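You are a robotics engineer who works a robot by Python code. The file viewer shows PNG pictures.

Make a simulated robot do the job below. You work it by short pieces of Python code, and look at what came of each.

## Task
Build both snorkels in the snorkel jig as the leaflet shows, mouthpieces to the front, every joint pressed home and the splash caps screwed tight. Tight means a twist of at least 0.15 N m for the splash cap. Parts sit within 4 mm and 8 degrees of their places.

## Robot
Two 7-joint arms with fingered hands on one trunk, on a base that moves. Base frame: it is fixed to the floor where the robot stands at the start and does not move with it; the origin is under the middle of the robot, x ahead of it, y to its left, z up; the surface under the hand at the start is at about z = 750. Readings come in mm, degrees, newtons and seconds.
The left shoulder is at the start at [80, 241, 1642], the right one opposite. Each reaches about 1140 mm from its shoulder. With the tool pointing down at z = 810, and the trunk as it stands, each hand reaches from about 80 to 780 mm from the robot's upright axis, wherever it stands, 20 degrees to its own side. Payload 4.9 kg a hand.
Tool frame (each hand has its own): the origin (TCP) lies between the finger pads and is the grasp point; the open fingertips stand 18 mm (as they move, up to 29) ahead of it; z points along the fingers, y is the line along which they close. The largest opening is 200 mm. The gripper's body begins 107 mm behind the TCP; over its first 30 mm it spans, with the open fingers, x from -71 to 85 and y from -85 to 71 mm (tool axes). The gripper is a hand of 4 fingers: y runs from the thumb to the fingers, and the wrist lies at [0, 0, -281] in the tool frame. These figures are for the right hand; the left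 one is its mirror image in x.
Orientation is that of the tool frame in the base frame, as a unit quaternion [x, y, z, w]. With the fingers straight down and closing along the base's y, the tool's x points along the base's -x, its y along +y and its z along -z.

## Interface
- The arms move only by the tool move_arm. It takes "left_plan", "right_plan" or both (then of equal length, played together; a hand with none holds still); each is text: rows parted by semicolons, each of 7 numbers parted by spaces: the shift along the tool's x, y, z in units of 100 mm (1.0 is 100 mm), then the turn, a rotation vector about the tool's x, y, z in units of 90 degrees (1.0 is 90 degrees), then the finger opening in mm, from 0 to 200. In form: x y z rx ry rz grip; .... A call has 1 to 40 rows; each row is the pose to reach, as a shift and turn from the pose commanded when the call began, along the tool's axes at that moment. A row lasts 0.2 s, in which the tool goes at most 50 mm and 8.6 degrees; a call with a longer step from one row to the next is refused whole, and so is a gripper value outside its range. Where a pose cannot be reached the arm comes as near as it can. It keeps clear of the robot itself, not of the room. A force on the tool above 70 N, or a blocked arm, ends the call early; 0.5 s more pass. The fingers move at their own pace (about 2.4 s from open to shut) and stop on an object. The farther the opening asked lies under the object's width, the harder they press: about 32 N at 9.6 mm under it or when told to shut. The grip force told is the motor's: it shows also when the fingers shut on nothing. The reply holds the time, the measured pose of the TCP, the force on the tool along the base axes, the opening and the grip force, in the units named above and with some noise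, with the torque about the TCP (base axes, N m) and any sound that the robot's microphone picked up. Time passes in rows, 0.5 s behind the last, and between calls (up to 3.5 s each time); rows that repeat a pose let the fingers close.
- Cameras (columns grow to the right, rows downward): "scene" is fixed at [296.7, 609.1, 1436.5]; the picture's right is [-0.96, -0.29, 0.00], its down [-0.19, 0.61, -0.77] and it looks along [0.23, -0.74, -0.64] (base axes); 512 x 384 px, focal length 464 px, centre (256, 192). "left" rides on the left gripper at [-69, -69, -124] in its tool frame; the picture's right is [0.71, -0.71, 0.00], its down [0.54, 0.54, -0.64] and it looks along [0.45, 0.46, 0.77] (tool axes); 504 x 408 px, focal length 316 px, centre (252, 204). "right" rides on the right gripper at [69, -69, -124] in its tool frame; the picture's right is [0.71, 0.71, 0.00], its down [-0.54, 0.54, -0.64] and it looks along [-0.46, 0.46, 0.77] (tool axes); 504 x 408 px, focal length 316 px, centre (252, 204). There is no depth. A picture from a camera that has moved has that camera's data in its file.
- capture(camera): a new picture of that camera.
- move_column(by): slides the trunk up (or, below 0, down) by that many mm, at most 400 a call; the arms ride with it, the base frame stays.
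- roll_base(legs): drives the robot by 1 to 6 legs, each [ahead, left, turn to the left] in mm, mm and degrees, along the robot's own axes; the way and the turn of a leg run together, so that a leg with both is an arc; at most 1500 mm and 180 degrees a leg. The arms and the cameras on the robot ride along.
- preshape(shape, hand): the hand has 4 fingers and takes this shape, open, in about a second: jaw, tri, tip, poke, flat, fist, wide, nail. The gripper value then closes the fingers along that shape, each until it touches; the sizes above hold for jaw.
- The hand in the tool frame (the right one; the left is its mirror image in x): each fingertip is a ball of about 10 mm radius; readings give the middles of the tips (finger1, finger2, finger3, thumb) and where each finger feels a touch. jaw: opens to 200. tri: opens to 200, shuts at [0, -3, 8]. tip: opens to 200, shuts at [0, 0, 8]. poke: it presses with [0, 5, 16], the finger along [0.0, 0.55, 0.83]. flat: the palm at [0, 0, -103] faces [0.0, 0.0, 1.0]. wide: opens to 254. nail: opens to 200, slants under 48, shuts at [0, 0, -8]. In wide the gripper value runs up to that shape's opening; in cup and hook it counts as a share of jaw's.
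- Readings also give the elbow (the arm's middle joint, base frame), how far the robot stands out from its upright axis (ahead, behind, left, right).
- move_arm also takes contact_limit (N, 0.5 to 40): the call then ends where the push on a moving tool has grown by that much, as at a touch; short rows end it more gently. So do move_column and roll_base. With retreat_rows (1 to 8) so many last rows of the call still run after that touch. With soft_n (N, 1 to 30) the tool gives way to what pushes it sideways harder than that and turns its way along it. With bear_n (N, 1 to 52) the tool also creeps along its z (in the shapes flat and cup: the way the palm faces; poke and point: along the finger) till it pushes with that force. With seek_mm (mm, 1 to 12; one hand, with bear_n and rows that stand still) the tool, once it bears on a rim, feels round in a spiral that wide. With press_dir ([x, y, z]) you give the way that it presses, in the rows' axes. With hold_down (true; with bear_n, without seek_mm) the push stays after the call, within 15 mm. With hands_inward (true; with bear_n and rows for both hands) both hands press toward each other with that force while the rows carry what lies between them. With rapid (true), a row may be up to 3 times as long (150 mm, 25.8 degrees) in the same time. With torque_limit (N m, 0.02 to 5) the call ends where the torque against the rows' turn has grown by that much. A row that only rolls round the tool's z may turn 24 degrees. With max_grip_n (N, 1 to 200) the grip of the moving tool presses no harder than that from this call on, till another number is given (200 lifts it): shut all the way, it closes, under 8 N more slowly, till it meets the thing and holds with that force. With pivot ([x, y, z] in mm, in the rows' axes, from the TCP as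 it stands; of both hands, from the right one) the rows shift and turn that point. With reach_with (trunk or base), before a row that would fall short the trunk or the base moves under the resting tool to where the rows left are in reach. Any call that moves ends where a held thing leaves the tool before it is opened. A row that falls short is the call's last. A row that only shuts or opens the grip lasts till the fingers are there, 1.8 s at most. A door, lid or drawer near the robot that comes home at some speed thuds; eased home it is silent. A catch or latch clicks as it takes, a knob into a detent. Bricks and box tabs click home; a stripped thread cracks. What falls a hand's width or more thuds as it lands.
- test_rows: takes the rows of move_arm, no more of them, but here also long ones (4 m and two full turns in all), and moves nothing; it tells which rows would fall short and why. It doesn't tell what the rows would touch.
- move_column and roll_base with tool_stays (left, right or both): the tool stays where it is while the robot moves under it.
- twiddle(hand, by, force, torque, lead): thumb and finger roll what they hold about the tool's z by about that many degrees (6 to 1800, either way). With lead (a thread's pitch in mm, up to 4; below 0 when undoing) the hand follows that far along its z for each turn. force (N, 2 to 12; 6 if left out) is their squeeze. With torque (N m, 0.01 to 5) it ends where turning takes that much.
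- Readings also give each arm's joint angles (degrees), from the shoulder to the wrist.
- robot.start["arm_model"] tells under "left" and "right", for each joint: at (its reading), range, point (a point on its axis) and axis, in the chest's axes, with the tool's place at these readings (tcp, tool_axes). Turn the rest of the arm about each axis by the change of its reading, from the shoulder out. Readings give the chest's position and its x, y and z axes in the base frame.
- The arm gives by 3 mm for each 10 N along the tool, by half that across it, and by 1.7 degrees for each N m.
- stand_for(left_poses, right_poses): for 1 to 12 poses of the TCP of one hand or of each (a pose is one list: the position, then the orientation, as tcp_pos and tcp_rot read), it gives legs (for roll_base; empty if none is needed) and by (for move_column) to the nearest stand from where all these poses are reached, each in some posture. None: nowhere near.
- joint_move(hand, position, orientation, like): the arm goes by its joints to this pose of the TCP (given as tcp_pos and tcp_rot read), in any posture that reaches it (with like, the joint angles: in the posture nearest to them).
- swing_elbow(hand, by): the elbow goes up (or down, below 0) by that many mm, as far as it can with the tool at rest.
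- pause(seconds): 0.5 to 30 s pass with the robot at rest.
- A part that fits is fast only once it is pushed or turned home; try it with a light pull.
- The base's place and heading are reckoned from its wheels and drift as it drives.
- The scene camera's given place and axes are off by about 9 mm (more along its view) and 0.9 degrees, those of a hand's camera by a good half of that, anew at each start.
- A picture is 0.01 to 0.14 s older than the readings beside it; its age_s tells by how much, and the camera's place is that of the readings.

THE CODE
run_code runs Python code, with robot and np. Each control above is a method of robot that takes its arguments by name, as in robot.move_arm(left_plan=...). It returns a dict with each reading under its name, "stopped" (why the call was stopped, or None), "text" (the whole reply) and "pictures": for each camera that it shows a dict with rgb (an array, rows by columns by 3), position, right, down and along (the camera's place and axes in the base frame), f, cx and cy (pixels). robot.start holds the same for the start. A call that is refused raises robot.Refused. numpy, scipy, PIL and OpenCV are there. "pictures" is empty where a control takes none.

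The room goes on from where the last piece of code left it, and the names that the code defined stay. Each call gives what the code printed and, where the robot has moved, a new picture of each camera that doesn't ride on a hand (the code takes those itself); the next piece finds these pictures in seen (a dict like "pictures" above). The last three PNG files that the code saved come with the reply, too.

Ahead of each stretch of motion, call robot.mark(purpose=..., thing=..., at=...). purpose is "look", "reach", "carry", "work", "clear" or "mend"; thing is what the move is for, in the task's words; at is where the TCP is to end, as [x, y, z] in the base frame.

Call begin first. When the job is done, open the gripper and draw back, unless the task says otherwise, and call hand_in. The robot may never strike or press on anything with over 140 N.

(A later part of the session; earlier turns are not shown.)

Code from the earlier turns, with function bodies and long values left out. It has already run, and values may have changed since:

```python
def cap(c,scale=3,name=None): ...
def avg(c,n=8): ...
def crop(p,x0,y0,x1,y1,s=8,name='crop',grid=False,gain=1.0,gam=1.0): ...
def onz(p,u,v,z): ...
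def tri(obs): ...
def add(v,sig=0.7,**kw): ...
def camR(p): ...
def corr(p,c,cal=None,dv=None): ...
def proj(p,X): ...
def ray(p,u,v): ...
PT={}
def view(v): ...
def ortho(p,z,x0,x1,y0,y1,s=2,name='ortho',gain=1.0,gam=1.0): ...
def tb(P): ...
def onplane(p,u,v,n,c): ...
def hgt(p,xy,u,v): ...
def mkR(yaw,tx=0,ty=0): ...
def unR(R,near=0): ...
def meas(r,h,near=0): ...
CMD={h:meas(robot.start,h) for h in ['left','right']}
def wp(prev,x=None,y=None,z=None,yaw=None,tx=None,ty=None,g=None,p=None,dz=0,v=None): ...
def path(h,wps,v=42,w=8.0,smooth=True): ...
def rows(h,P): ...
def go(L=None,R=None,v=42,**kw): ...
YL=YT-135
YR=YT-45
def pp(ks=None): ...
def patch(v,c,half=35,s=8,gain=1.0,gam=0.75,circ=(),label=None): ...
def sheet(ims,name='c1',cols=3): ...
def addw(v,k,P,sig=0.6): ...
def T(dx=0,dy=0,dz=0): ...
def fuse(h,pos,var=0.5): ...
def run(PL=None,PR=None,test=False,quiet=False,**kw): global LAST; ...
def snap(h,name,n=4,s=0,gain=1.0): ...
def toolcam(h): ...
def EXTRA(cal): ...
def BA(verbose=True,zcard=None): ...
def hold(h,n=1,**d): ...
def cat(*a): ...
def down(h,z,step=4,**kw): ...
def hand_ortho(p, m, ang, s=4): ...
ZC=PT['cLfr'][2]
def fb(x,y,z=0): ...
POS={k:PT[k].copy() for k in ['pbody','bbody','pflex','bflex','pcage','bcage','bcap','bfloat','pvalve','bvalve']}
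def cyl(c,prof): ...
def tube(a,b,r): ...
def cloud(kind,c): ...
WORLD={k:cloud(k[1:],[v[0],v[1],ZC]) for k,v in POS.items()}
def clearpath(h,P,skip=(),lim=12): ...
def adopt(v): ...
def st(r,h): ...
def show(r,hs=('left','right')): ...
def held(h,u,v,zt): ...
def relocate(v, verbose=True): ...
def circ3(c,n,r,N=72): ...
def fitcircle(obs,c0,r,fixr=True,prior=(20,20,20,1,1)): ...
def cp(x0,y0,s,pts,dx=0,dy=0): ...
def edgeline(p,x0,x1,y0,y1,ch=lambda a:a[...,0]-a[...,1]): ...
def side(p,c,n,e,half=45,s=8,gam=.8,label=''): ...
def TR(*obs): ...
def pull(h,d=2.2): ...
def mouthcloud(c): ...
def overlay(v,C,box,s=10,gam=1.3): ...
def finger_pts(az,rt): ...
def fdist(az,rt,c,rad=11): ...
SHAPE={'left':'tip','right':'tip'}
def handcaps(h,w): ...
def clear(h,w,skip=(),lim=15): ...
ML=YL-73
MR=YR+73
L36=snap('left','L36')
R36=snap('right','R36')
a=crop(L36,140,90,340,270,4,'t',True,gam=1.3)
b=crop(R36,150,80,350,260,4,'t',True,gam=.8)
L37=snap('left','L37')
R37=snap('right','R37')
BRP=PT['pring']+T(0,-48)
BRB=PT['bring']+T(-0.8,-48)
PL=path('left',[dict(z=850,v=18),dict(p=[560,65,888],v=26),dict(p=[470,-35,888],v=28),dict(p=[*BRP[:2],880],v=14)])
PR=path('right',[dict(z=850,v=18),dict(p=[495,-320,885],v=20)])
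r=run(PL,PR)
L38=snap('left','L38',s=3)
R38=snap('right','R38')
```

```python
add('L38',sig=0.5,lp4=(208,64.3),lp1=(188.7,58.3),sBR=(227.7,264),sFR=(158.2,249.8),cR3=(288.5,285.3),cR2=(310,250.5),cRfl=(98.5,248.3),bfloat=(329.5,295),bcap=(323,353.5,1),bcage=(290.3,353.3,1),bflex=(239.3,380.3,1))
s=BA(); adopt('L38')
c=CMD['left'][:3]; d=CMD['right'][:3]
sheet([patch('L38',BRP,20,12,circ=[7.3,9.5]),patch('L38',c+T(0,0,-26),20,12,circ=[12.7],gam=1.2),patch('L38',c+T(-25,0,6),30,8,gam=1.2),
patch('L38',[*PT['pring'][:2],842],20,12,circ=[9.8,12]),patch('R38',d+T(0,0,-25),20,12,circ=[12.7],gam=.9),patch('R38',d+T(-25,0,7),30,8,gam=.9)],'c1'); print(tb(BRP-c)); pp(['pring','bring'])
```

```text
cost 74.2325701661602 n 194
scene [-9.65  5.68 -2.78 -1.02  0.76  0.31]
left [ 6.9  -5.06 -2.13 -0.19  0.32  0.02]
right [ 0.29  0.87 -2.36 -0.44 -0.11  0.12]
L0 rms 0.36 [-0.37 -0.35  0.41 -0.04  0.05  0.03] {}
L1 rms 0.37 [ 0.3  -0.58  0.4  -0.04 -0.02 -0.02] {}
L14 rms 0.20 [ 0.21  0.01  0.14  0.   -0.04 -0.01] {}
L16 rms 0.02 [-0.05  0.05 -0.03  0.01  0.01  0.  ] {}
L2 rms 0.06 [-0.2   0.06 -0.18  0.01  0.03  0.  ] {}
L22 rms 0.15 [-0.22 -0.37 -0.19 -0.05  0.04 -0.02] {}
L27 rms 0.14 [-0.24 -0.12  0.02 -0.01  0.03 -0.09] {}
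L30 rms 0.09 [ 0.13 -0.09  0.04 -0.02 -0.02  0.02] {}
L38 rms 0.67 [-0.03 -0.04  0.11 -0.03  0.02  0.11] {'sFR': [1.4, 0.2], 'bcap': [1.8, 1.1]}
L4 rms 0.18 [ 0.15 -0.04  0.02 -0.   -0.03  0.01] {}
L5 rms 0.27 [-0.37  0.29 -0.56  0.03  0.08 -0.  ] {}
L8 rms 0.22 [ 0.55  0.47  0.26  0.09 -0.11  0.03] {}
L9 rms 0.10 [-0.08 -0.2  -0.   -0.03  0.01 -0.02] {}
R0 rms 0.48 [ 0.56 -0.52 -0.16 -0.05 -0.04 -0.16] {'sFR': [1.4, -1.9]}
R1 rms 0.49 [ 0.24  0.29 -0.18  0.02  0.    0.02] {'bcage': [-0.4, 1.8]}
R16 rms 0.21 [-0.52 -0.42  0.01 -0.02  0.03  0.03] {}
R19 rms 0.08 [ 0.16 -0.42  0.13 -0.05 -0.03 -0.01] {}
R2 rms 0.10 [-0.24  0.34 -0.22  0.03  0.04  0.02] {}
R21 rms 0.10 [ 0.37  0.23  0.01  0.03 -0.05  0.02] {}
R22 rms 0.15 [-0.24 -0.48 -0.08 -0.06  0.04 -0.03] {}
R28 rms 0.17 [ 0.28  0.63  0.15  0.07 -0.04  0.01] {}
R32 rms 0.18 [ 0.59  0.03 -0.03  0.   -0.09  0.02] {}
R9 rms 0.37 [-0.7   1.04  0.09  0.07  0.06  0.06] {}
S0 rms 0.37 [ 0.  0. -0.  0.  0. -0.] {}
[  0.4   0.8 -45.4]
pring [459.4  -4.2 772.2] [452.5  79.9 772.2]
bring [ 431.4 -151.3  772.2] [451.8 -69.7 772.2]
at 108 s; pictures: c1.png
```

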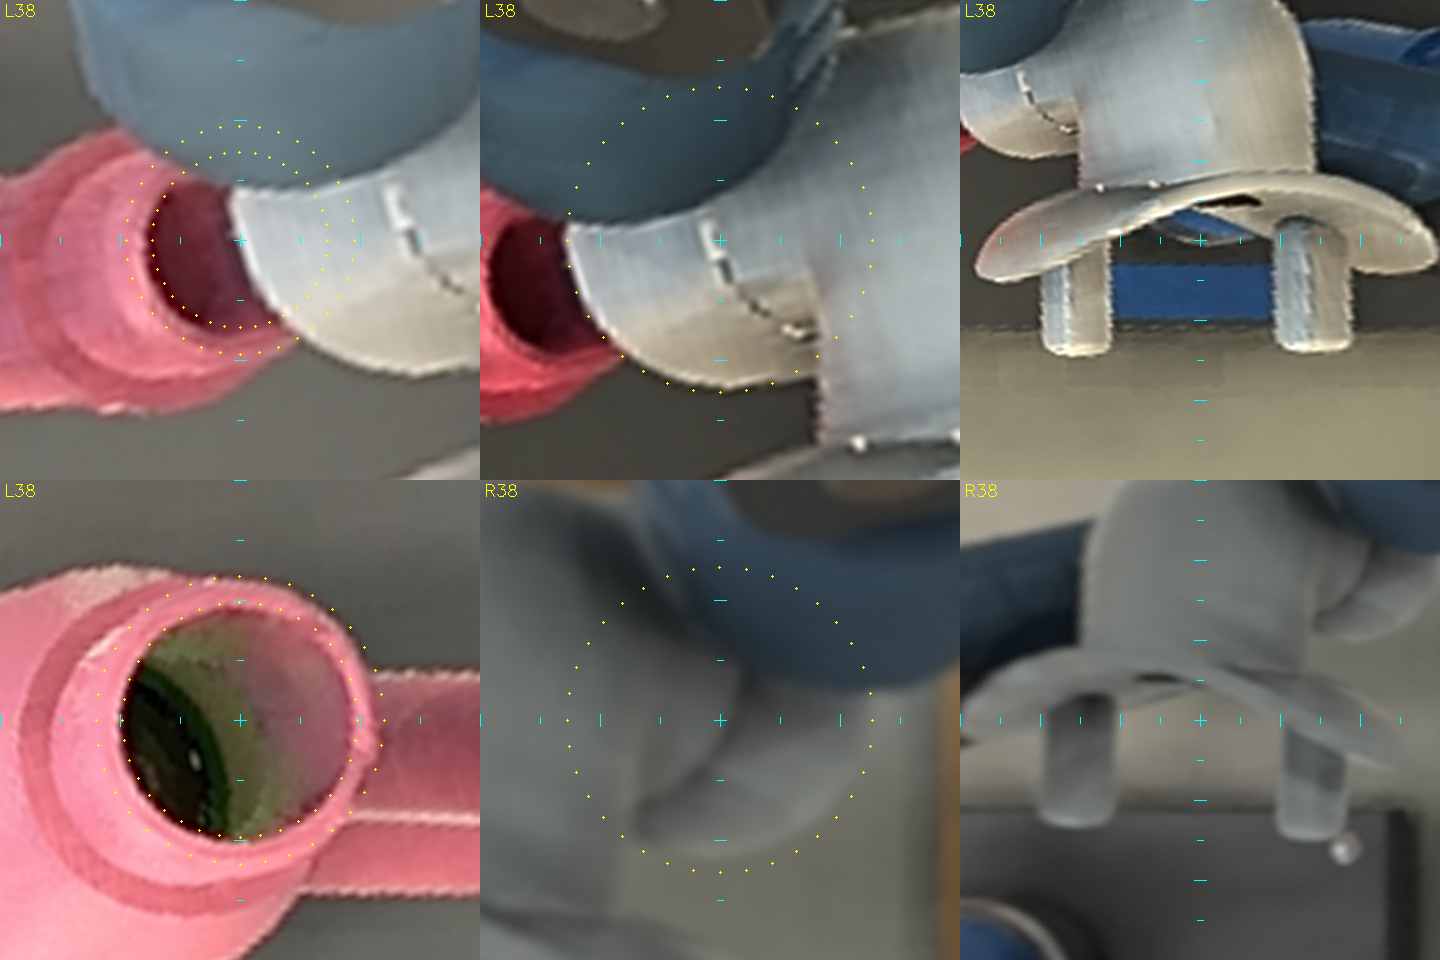

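```python
tg=BRP+T(-0.9,0.4)
P=np.array([wp(CMD['left'],p=[*tg[:2],z],yaw=ML-0.7) for z in np.arange(876,841,-3.5)])
r=run(P,contact_limit=8); CMD['left'][3:6]=[ML-0.7,0,0]
L39=snap('left','L39');S39=snap('scene','S39',n=6); print(CMD['left'])
sheet([crop(L39,140,60,340,270,4,'t',True,gam=1.2),crop(S39,245,160,325,240,10,'t',True)],'c1')
```

```text
left pose [ 450.7  -51.1  847.  -219.2    0.     0.1   31.7] err [ 0.8 -0.3  2.5] F [-2.3, -0.9, 4.8]  T [0.01, -0.02, 0.06] grip 27.5 touch [None, [0.4, 10.6, 5.7], None, [0.2, -12.9, 5.1]]
  | t: 110.4 | heard: snap
[ 450.3  -50.9  844.9 -219.2    0.     0.    12. ]
at 110 s; pictures: scene, t.png, c1.png
```

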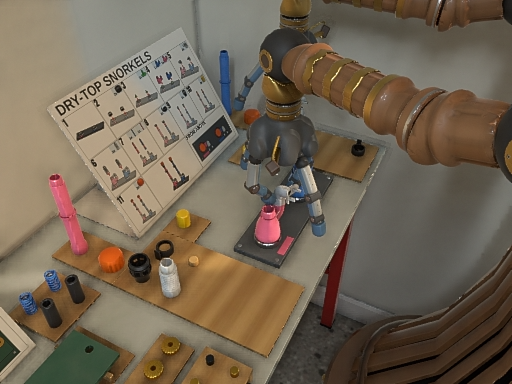

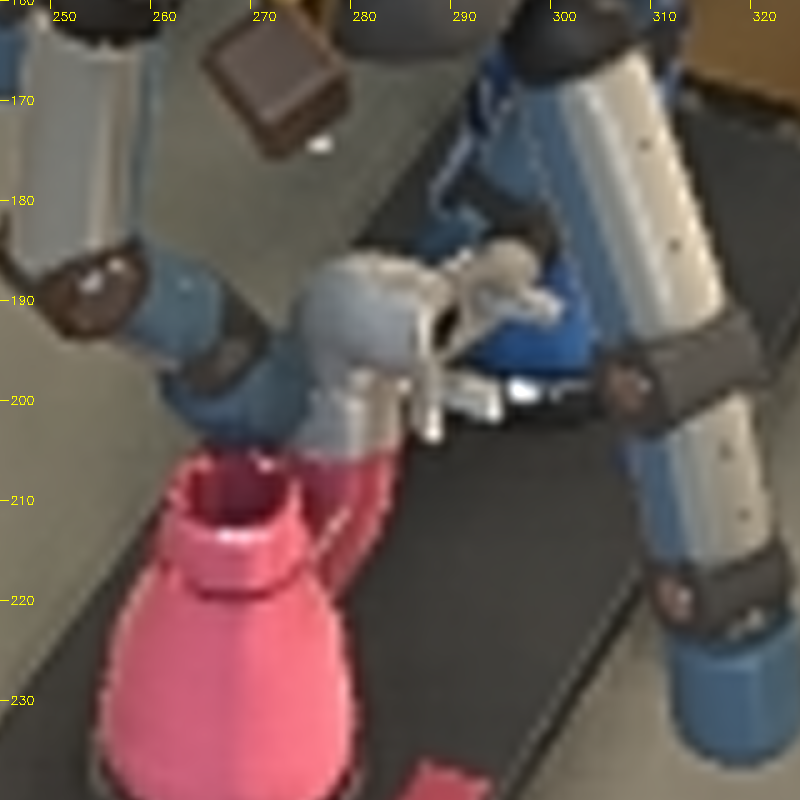

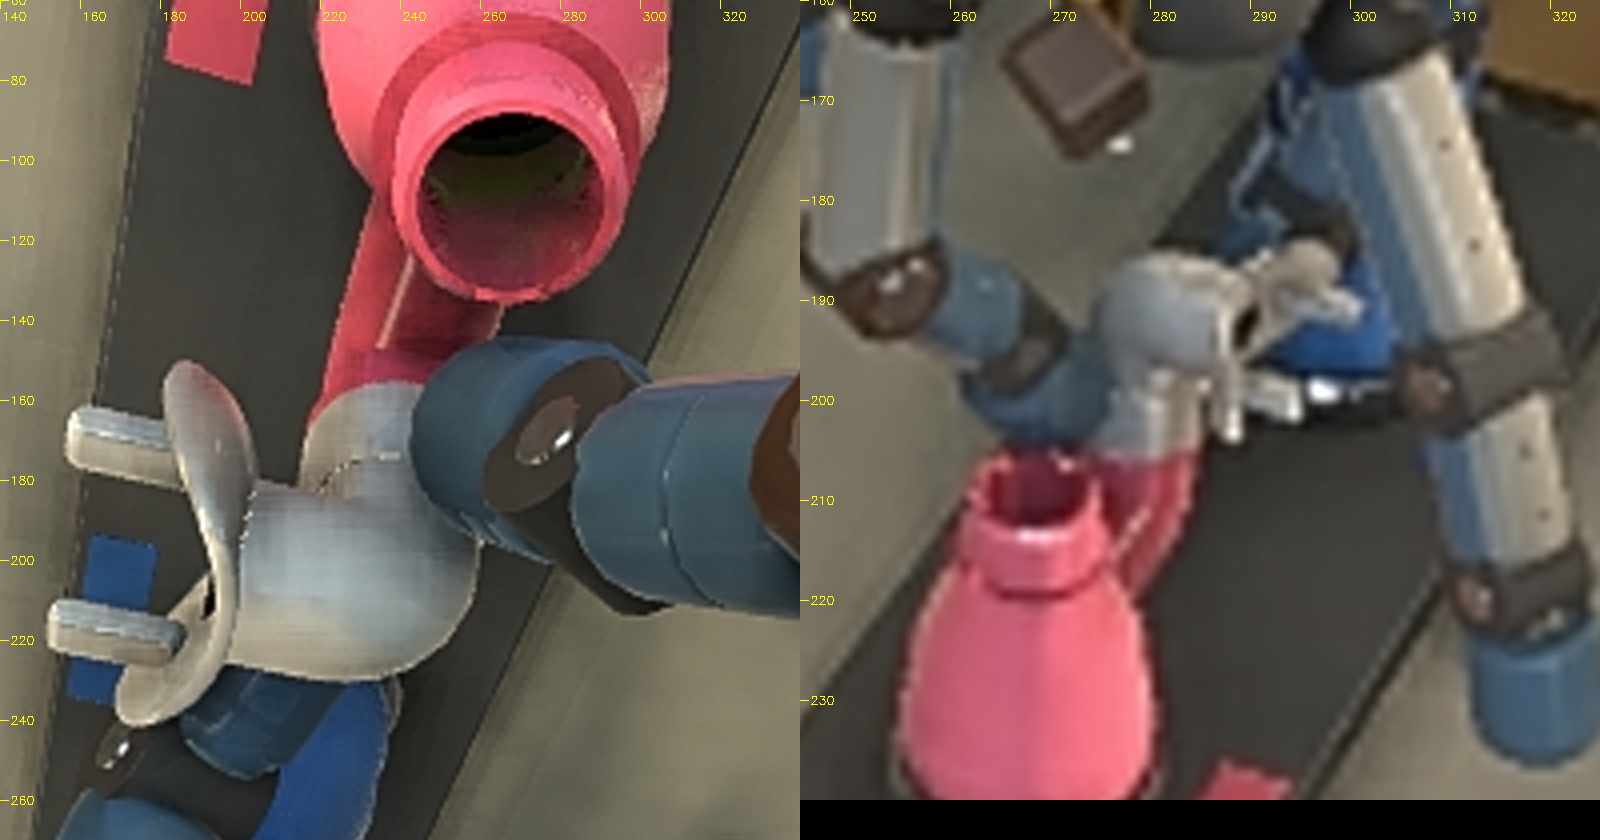

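```python
def segd(a,b,c,d):
    t=np.linspace(0,1,7)[:,None]; A=a+(b-a)*t; v=d-c; s=np.clip((A-c)@v/(v@v),0,1); return np.linalg.norm(A-c-s[:,None]*v,axis=1).min()
def hh(PL,PR):
    n=max(len(PL),len(PR)); m=1e9
    for i in range(n):
        a=PL[min(i,len(PL)-1)]; b=PR[min(i,len(PR)-1)]
        if np.linalg.norm(a[:2]-b[:2])>400: continue
        for p,q,r1 in handcaps('left',a):
            for u,w,r2 in handcaps('right',b): m=min(m,segd(p,q,u,w)-r1-r2)
    return round(float(m),1)
robot.mark(purpose='work',thing='mouthpiece',at=[*CMD['left'][:2],848])
r=pull('left',3.6)
if r['left_mean force'][2]<-2:
    robot.mark(purpose='clear',thing='mouthpiece',at=[*CMD['left'][:2],890])
    z=CMD['left'][2]-1.2
    r=run(cat(hold('left',1,z=z),hold('left',2,z=z,g=38)),quiet=True)
    WORLD['pmouth']=mouthcloud([*BRP[:2],821])
    POS['pflex']=PT['pflex'].copy();POS['bflex']=PT['bflex'].copy()
    PL=path('left',[dict(z=892,v=16),dict(p=[500,30,905],yaw=ML+22),dict(p=[*POS['pflex'][:2],905],yaw=YL,g=60)],36)
    PR=cat(hold('right',5),path('right',[dict(p=[440,-225,888]),dict(p=[*BRB[:2],880],v=14)],24))
    print(clearpath('left',PL,['pmouth']),clearpath('right',PR),len(PL),len(PR),hh(PL,PR))
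    if hh(PL,PR)>30:
        robot.mark(purpose='carry',thing='mouthpiece',at=[*BRB[:2],880])
        r=run(PL,PR)
        L40=snap('left','L40');R40=snap('right','R40',s=3,gain=1.2);S40=snap('scene','S40',n=6); print(CMD)
        d=CMD['right'][:3]
        sheet([patch('R40',BRB,20,12,circ=[7.3,9.5]),patch('R40',d+T(0,0,-25),20,12,circ=[12.7],gam=.9),patch('R40',d+T(-25,0,7),30,8,gam=.9),patch('R40',[*PT['bring'][:2],842],20,12,circ=[9.8,12]),patch('L40',POS['pflex'],20,12,circ=[9.8,12]),crop(S40,245,160,325,240,6,'t',True)],'c1')
```

```text
left pose [ 449.   -52.2  847.2 -219.2    0.     0.1   31.6] err [-1.3 -1.3 -1.3] F [-2.2, -0.3, -3.2] [-1.86, -0.57, -2.07] T [0.02, -0.01, -0.03] grip 27.4 touch [None, [0.1, 10.7, 5.7], None, [-0.2, -13.3, 4.6]]
  | t: 111.2
{'pbody': -0.2} {} 15 14 124.1
left pose [ 592.6  161.6  904.3 -145.6   -0.2   -0.1   58.6] err [-0.2 -0.1 -0.7] F [1.0, 0.8, -0.5]  T [0.0, 0.01, 0.01] grip 0.0 touch None
right pose [ 424.4 -196.8  879.5   17.1    0.     0.    32. ] err [ 2.3  1.4 -0.5] F [0.1, -0.1, -0.5]  T [-0.04, 0.01, 0.05] grip 27.7 touch [None, [-0.8, 10.5, 5.5], None, [-0.8, -12.6, 5.9]]
  | t: 116.0
{'left': array([ 592.5,  162.3,  904.2, -145.6,    0. ,    0. ,   60. ]), 'right': array([ 423.8, -197.7,  880. ,   17.5,    0. ,    0. ,   12. ])}
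at 116 s; pictures: scene, R40.png, t.png, c1.png
```

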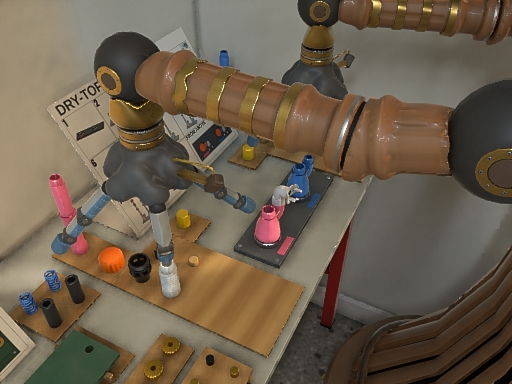

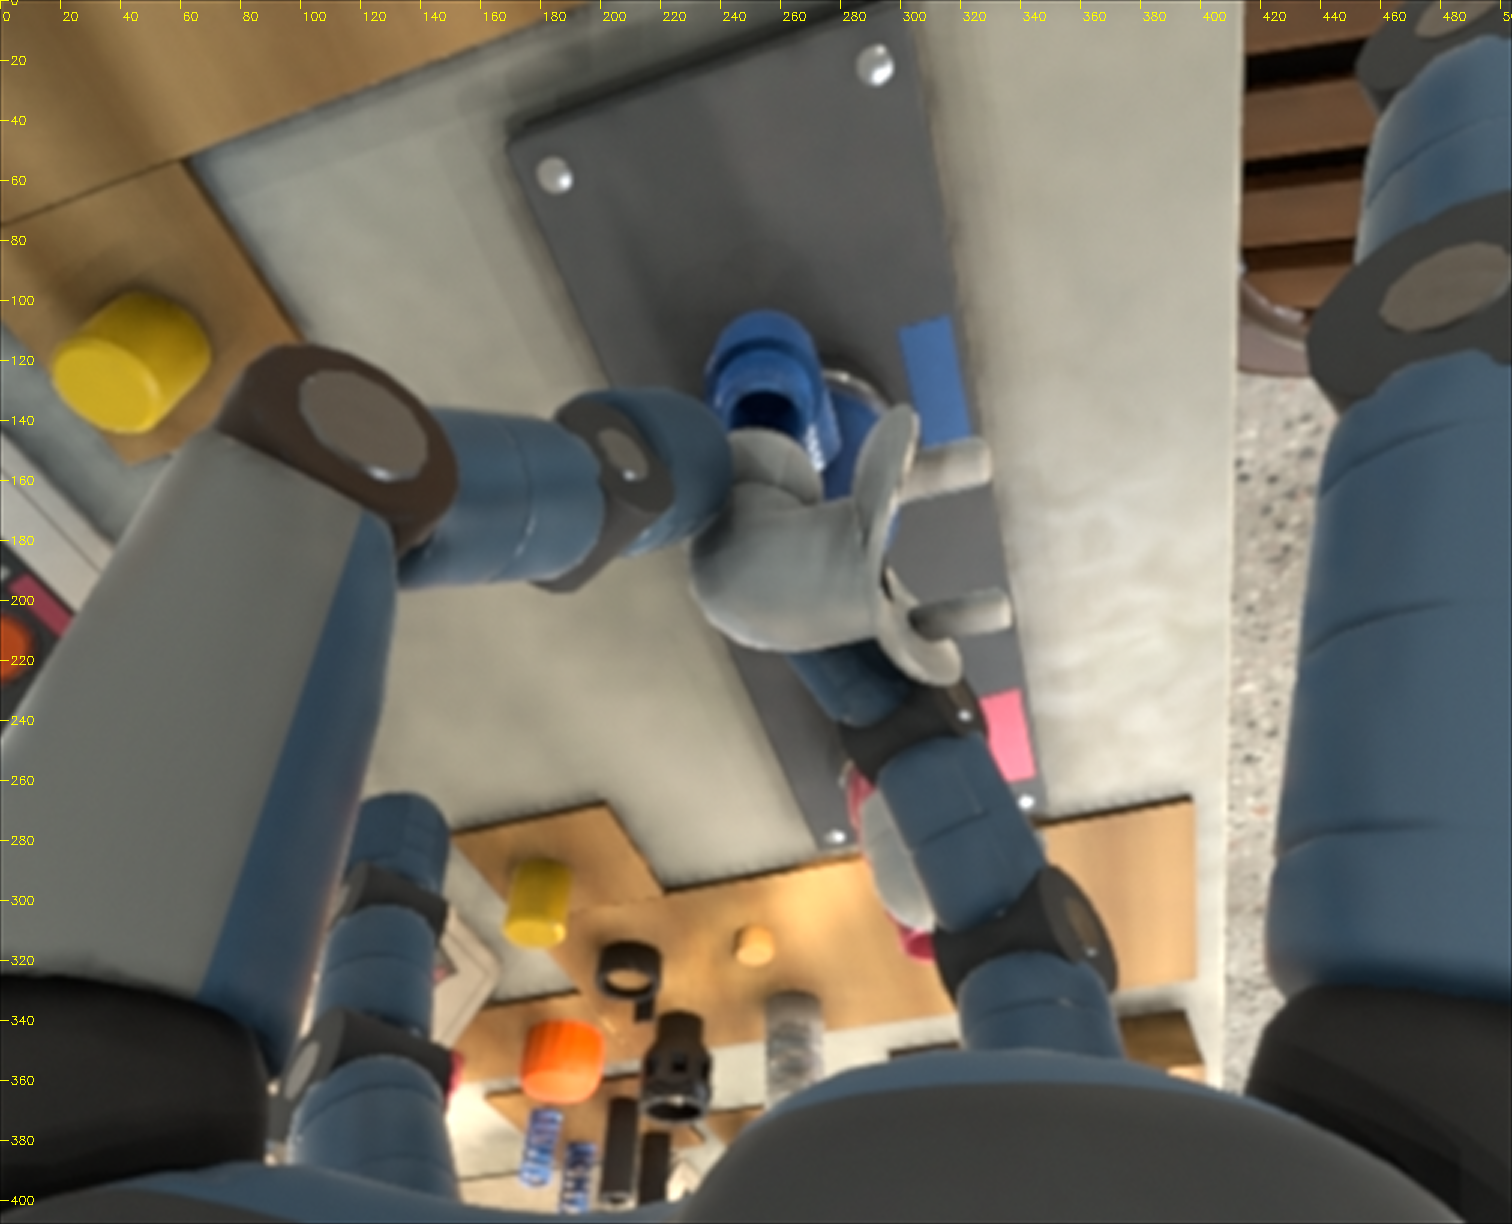

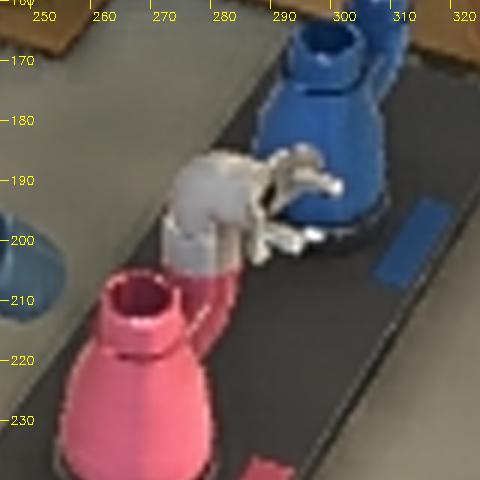

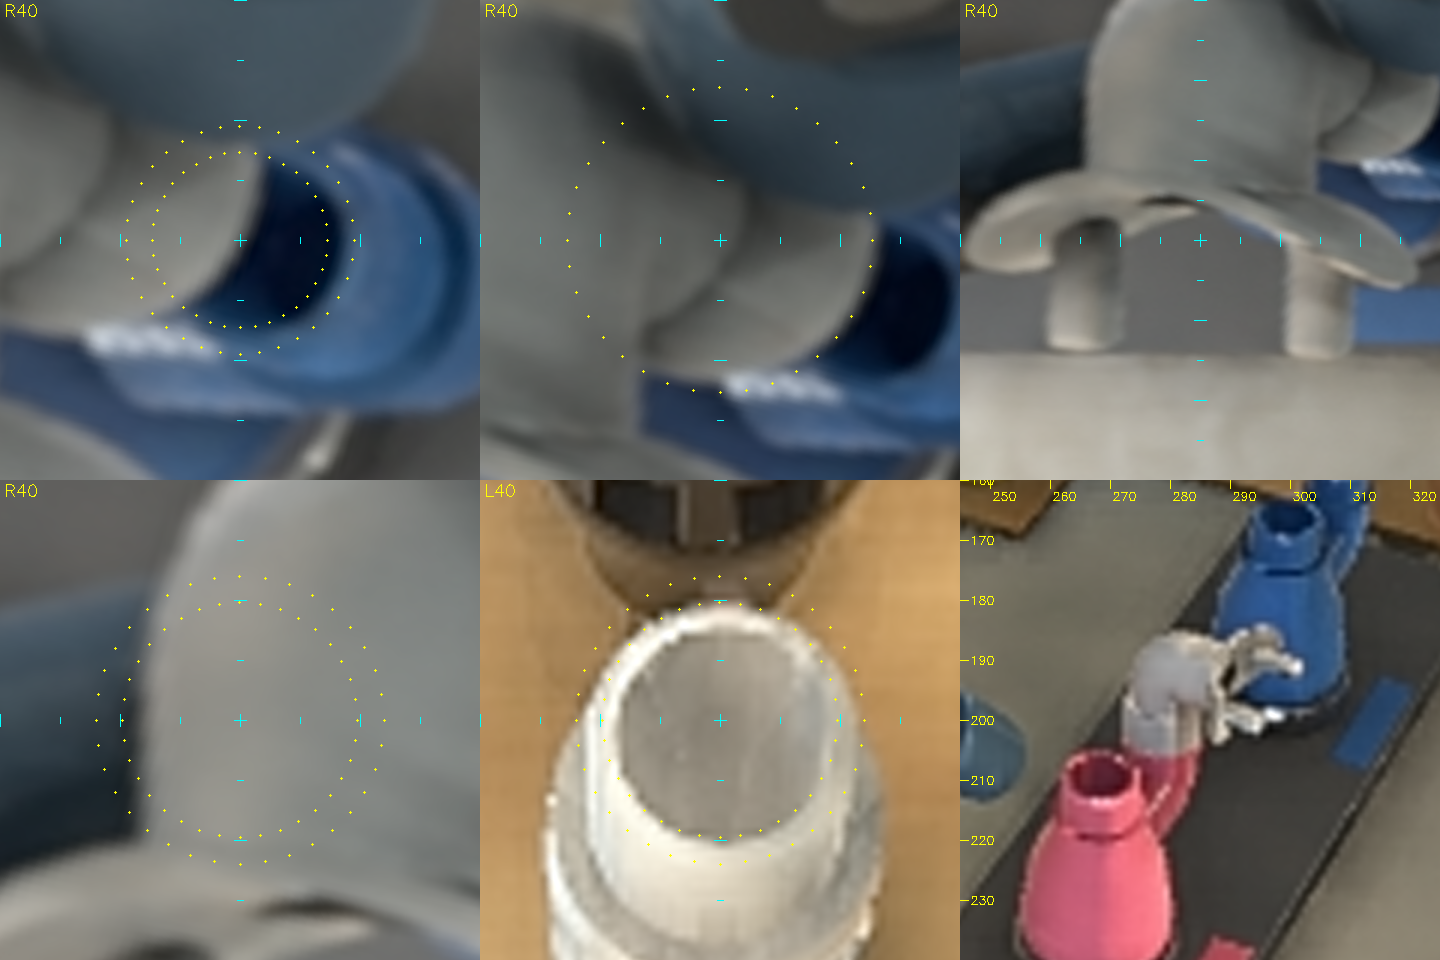

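```python
tg=BRB+T(-1.1,-0.8)
P=np.array([wp(CMD['right'],p=[*tg[:2],z],yaw=MR+1.8) for z in list(np.arange(876,846,-3.5))+[845,843,843]])
r=run(None,P,contact_limit=9); CMD['right'][3:6]=[MR+1.8,0,0]
R41=snap('right','R41');S41=snap('scene','S41',n=6); print(CMD['right'])
sheet([crop(R41,150,60,350,270,4,'t',True,gam=.8),crop(S41,265,125,345,205,10,'t',True)],'c1')
```

```text
right pose [ 420.8 -197.5  845.2   19.1    0.     0.    31.9] err [-0.1  1.3  2.2] F [0.1, 1.2, 4.1]  T [0.01, 0.0, -0.02] grip 28.3 touch [None, [-0.5, 10.8, 5.4], None, [0.7, -12.9, 6.2]]
  | t: 118.6 | heard: snap
[ 420.8 -198.3  843.4   19.3    0.     0.    12. ]
at 119 s; pictures: scene, t.png, c1.png
```

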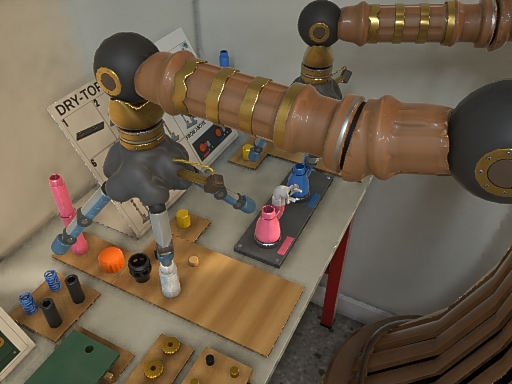

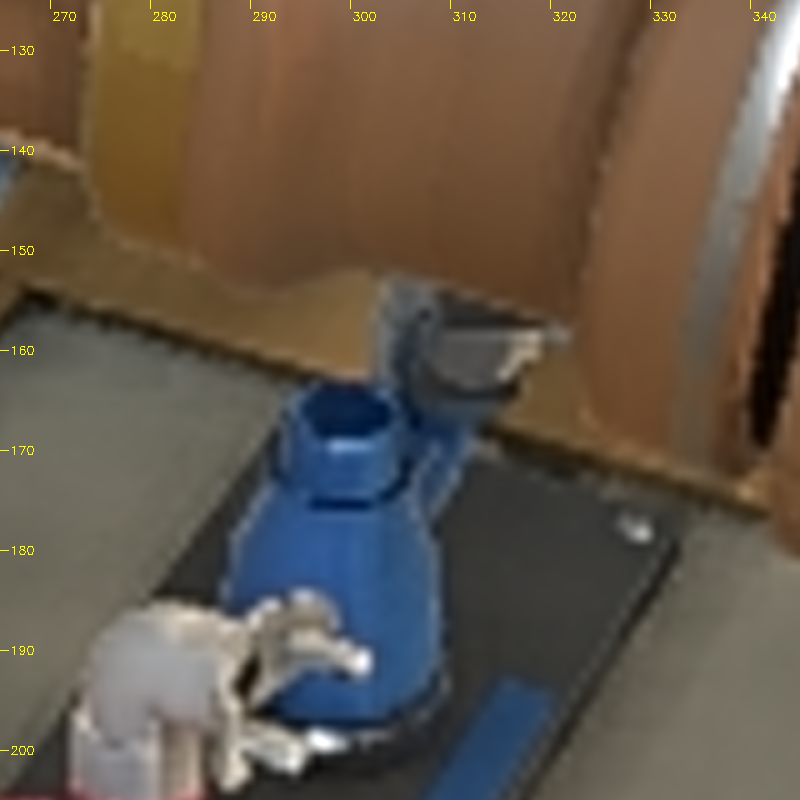

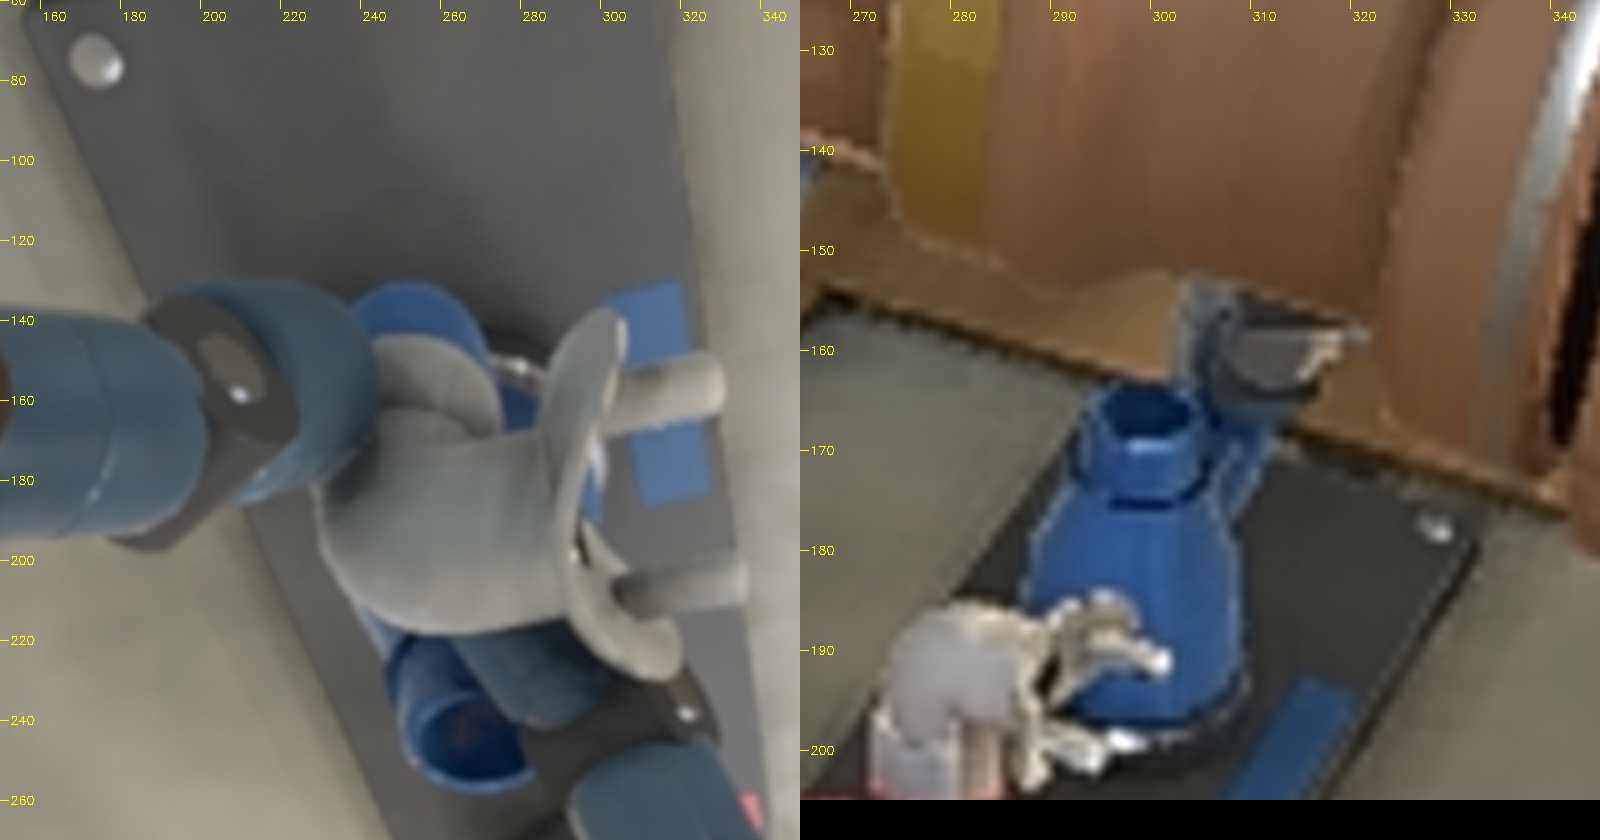

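```python
robot.mark(purpose='work',thing='mouthpiece',at=[*CMD['right'][:2],847])
r=pull('right',3.8)
assert r['right_mean force'][2]<-1.5
robot.mark(purpose='clear',thing='mouthpiece',at=[*CMD['right'][:2],905])
z=CMD['right'][2]-1.5
P=cat(hold('right',1,z=z),hold('right',2,z=z,g=38)); c0=CMD['right'].copy(); CMD['right']=P[-1].copy()
P=cat(P,path('right',[dict(z=880,v=16),dict(p=[430,-222,908],yaw=MR-15,v=22)])); CMD['right']=c0
r=run(None,P,quiet=True)
WORLD['bmouth']=mouthcloud([*BRB[:2],821])
for h in ['left','right']:
    LAST=robot.preshape(shape='jaw',hand=h); CMD[h][6]=200; SHAPE[h]='jaw'
POS['pflex']=POS['pflex']+T(-1.2,0)
PL=path('left',[dict(p=[*POS['pflex'][:2],890],g=70),dict(z=862,g=44)])
PR=path('right',[dict(p=[452,-300,908],yaw=YR+8,g=70),dict(p=[*POS['bflex'][:2],885],yaw=YR,g=44,v=25),dict(z=868,v=12)])
print(clearpath('left',PL),clearpath('right',PR,lim=25),len(PL),len(PR))
robot.mark(purpose='reach',thing='flex tubes',at=[*POS['bflex'][:2],868])
r=run(PL,PR); print(r['stands out'],r['right_elbow'])
L42=snap('left','L42');R42=snap('right','R42',s=3,gain=1.2);S42=snap('scene','S42',n=6); print(CMD)
sheet([patch('L42',POS['pflex'],30,8,circ=[8.7,11]),patch('R42',POS['bflex'],30,8,circ=[8.7,11]),crop(S42,250,0,370,160,3,'t',True)],'c1')
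```

```text
right pose [ 421.5 -197.3  845.3   19.1    0.     0.    31.2] err [ 0.7  1.  -1.9] F [1.0, 3.4, -4.3] [0.06, 2.25, -3.95] T [-0.02, 0.02, 0.05] grip 28.2 touch [None, [0.6, 10.7, 6.1], None, [-0.1, -12.7, 5.8]]
  | t: 119.2
{} {'wall': 13.1, 'bflex': 22.2} 11 16
left pose [ 591.7  163.2  862.  -145.4   -0.1    0.1   43.5] err [0.1 1.3 0. ] F [0.6, 0.3, 0.2]  T [0.01, 0.01, 0.01] grip 0.1 touch None
right pose [ 485.2 -403.2  869.1  -55.5    0.     0.    44.4] err [-0.7 -1.8  1.1] F [0.1, 0.4, 0.0]  T [0.0, -0.03, 0.01] grip 0.1 touch None
  | t: 128.0
[666.0, 300.0, 321.0, 477.0] [98.6, -253.2, 1195.3]
{'left': array([ 591.3,  162.9,  861.8, -145.6,    0. ,    0. ,   44. ]), 'right': array([ 484.9, -402.9,  867.9,  -55.5,    0. ,    0. ,   44. ])}
at 128 s; pictures: scene, R42.png, t.png, c1.png
```

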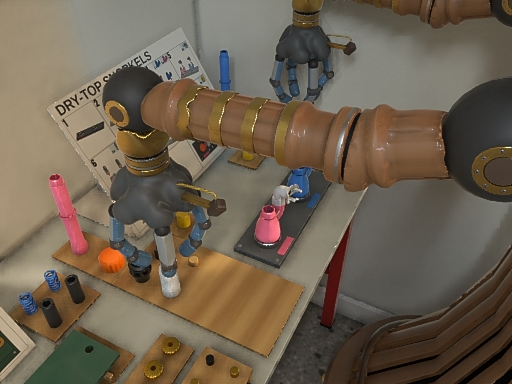

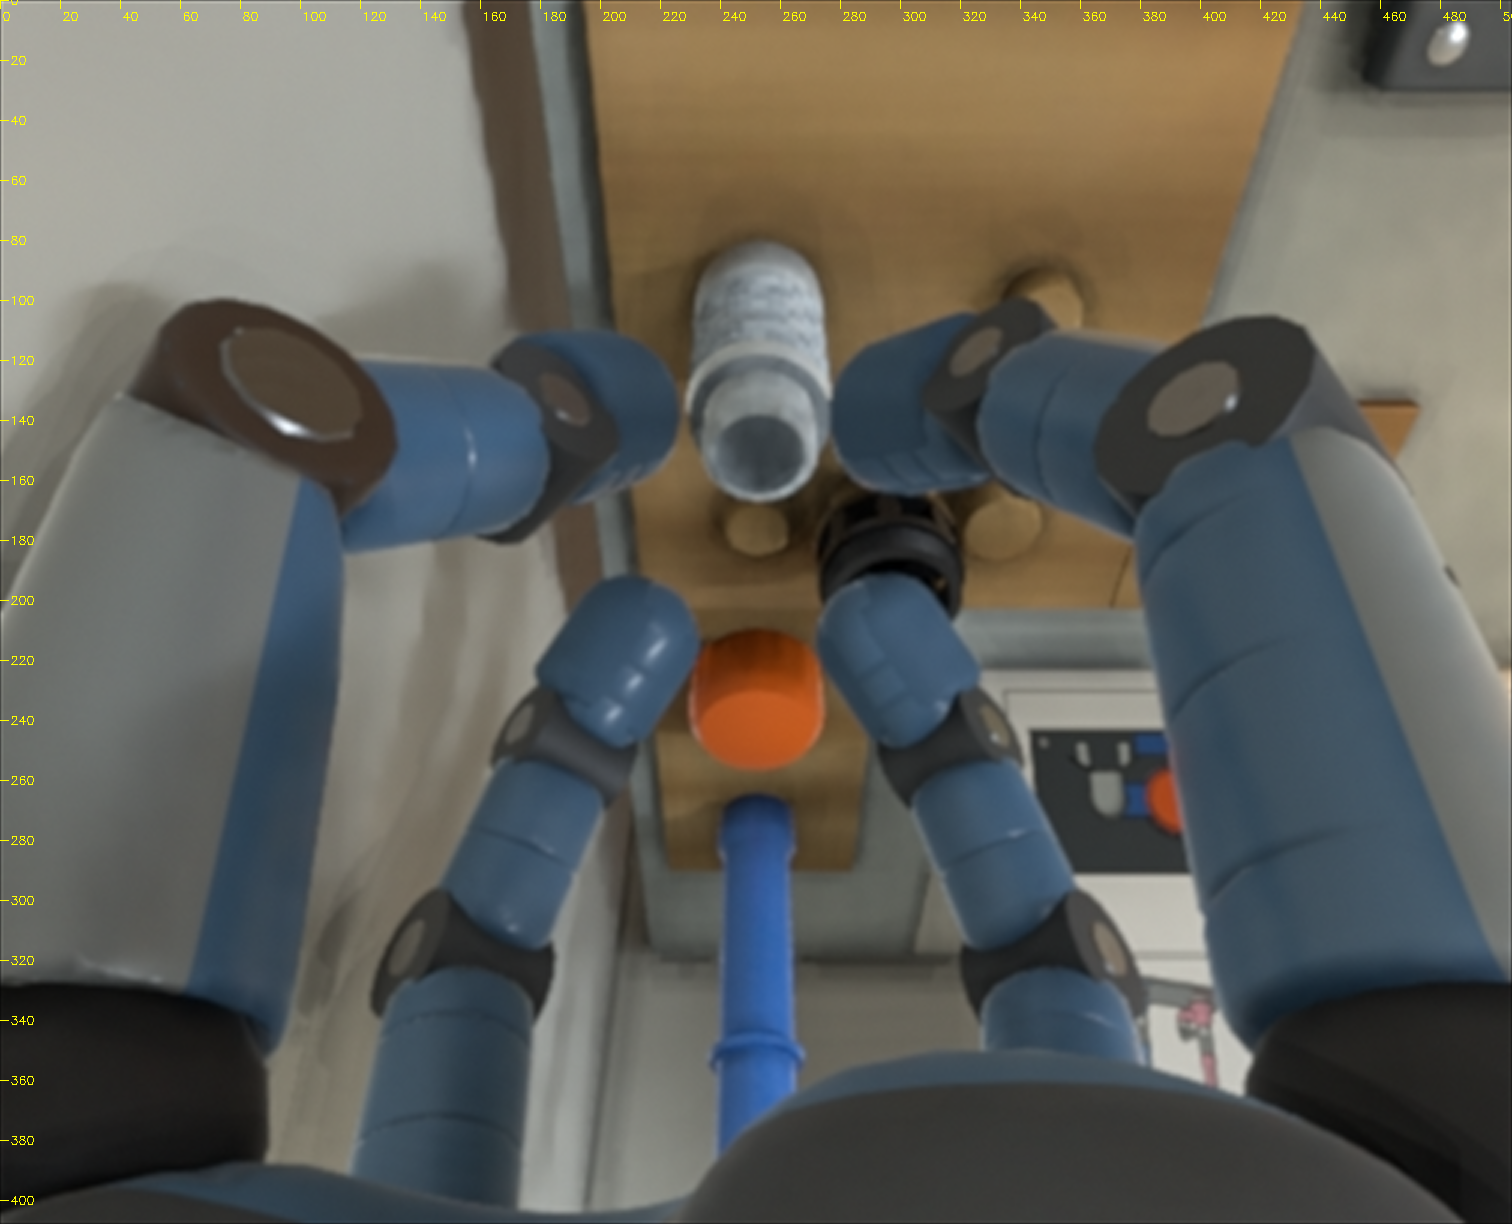

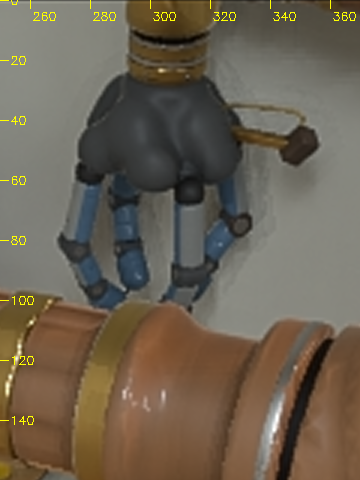

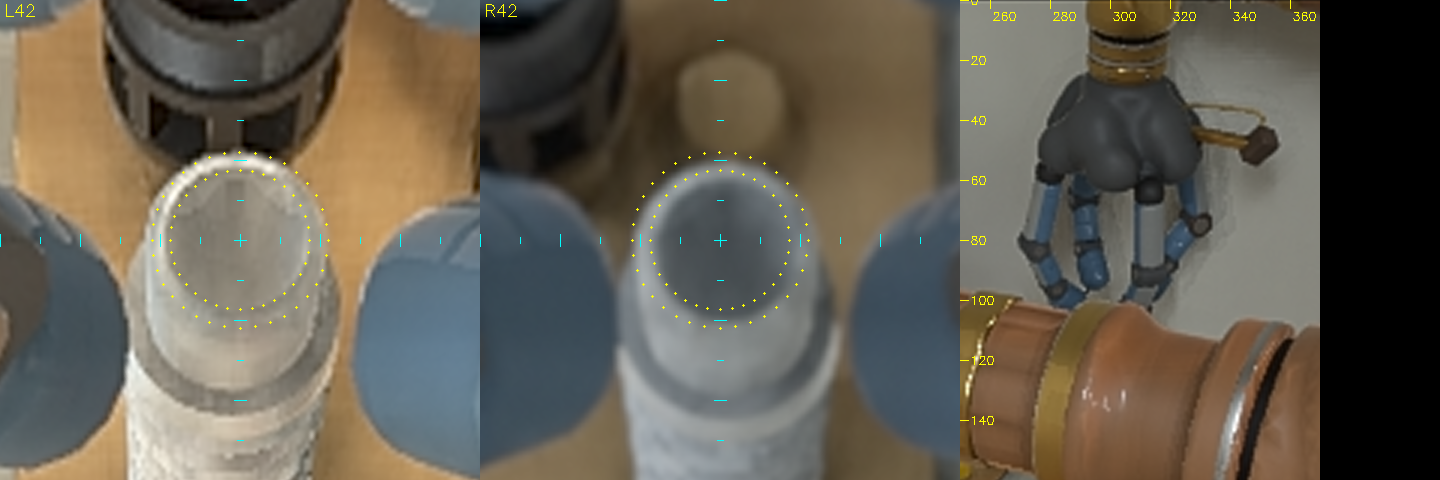

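```python
a=POS['pflex']+T(0.3,0); b=POS['bflex']+T(-0.5,-0.4)
PL=path('left',[dict(p=[*a[:2],850]),dict(z=832.5,v=9)],12); PR=path('right',[dict(p=[*b[:2],850]),dict(z=832.5,v=9)],12)
r=run(PL,PR,quiet=True)
L43=snap('left','L43');R43=snap('right','R43'); print(tb(CMD['left'][:3]-POS['pflex']),tb(CMD['right'][:3]-POS['bflex']))
sheet([patch('L43',[*CMD['left'][:2],831],30,8,circ=[8.7,11]),patch('R43',[*CMD['right'][:2],831],30,8,circ=[8.7,11]),patch('L43',[*CMD['left'][:2],ZC],30,8,circ=[15]),patch('R43',[*CMD['right'][:2],ZC],30,8,circ=[15])],'c1',4)
```

```text
[0.3 0.1 1.8] [-0.1  0.3  1.2]
at 129 s; pictures: scene, c1.png
```

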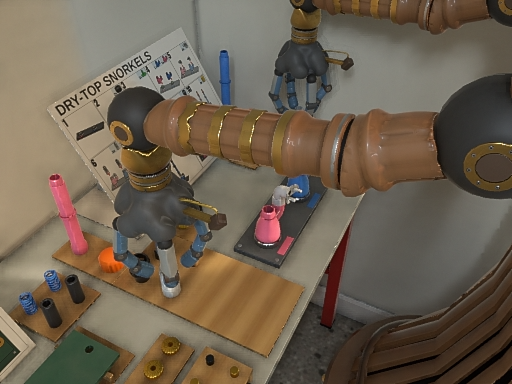

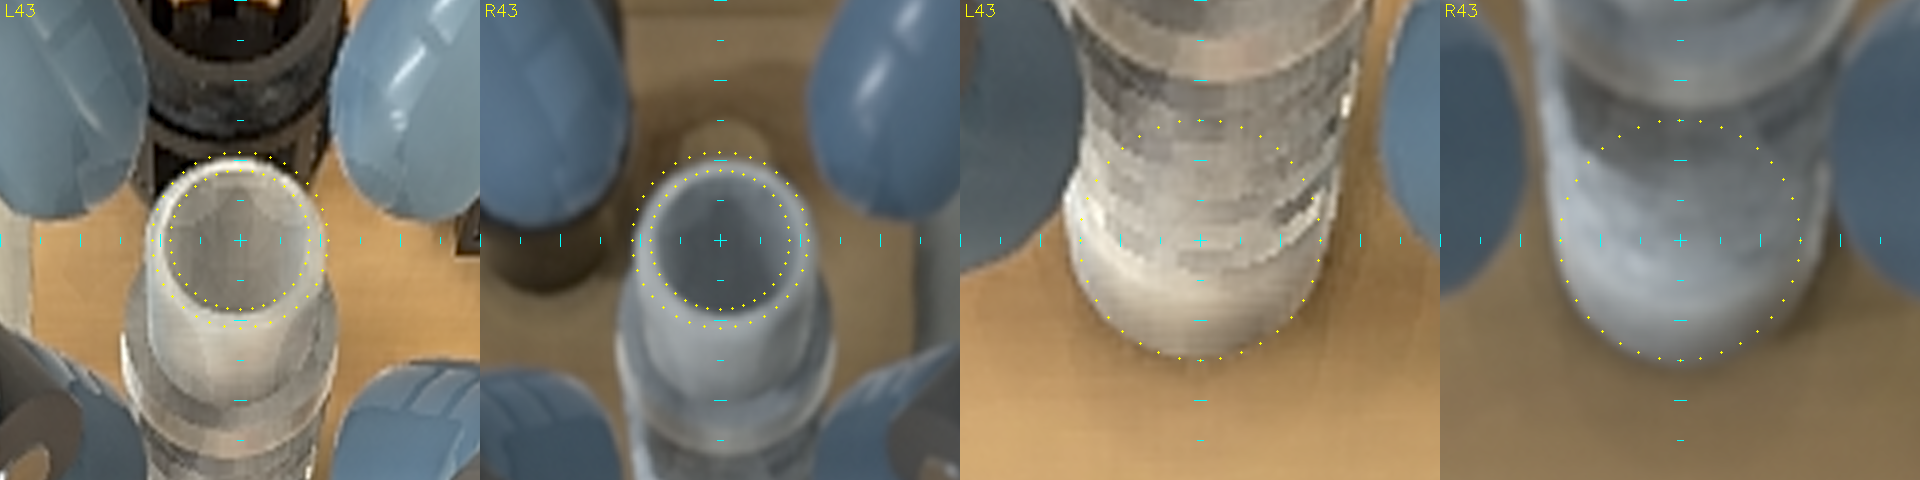

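```python
def grip2(zl,zr,gl,gr,F=30,dl=(0,0),dr=(0,0)):
    Ps=[]
    for h,z,g,d in [('left',zl,gl,dl),('right',zr,gr,dr)]:
        if z is None: Ps.append(None); continue
        p=np.r_[(CMD[h][:3]+T(*d))[:2],z]; g0=CMD[h][6]
        Ps.append(cat(hold(h,1,p=p),hold(h,1,p=p,g=(g0+g)/2),hold(h,2,p=p,g=g)))
    return run(*Ps,max_grip_n=F)
r=grip2(833,833,10,10,28)
del WORLD['pflex'],WORLD['bflex']
PL=path('left',[dict(z=880,v=16),dict(p=[570,135,940],v=30),dict(p=[475,15,950],v=32),dict(p=[*PT['pring'][:2],940],v=14)])
PR=path('right',[dict(z=880,v=16),dict(p=[475,-350,945],v=26)])
print(clearpath('left',PL),clearpath('right',PR),len(PL),len(PR))
robot.mark(purpose='carry',thing='flex tube',at=[*PT['pring'][:2],940])
r=run(PL,PR)
L44=snap('left','L44',s=3);R44=snap('right','R44');S44=snap('scene','S44',n=6); print(CMD)
c=CMD['left'][:3]; d=CMD['right'][:3]
sheet([patch('L44',[*PT['pring'][:2],842],24,10,circ=[9.8,12.3]),patch('L44',c+T(0,0,-79.6),24,10,circ=[15],gam=1.2),patch('L44',c+T(0,0,-2),24,10,circ=[8.7,11],gam=1.2),
crop(S44,235,150,315,230,6,'t',True),patch('R44',d+T(0,0,-79.6),24,10,circ=[15],gam=1),patch('R44',d+T(0,0,-2),24,10,circ=[8.7,11],gam=1)],'c1'); print(tb(PT['pring']-c))
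```

```text
left pose [ 592.5  161.5  834.1 -145.4   -0.2   -0.1   19.2] err [ 0.6 -0.4  1.1] F [0.7, 0.6, 0.6] [0.41, 0.27, 0.84] T [0.03, 0.0, 0.02] grip 20.1 touch [[-12.0, -0.1, 9.5], [-0.2, 12.3, 9.3], [13.6, 1.1, 9.7], [0.5, -11.0, 7.6]]
right pose [ 486.3 -400.9  833.   -55.5    0.     0.    27.9] err [0.5 0.1 0. ] F [-0.2, -1.7, 0.1] [0.07, -0.41, 0.05] T [-0.01, -0.07, -0.03] grip 27.8 touch [[13.8, -0.8, 10.2], [0.7, 11.8, 8.4], [-13.3, -0.8, 9.5], [1.7, -11.9, 6.1]]
  | t: 131.7
{} {} 14 9
left pose [ 460.3   -4.2  939.4 -145.4   -0.1    0.1   19.2] err [ 0.9  0.  -0.6] F [-0.3, -0.4, 0.4]  T [0.01, 0.01, 0.0] grip 19.4 touch [[-10.9, -0.2, 8.3], [1.3, 12.5, 8.3], [13.0, -0.1, 8.3], [0.5, -10.9, 8.7]]
right pose [ 475.9 -350.2  945.2  -55.5    0.     0.    27.8] err [ 0.9 -0.2  0.2] F [0.3, 0.2, -0.2]  T [0.02, -0.01, 0.0] grip 28.3 touch [[13.7, -1.0, 10.1], [0.3, 12.1, 8.5], [-13.6, -1.9, 10.0], [1.3, -12.0, 6.6]]
  | t: 135.6
{'left': array([ 460.2,   -4.4,  939. , -145.6,    0. ,    0. ,   10. ]), 'right': array([ 476.3, -350.2,  945.1,  -55.5,    0. ,    0. ,   10. ])}
[  -0.8    0.1 -166.9]
at 136 s; pictures: scene, L44.png, t.png, c1.png
```

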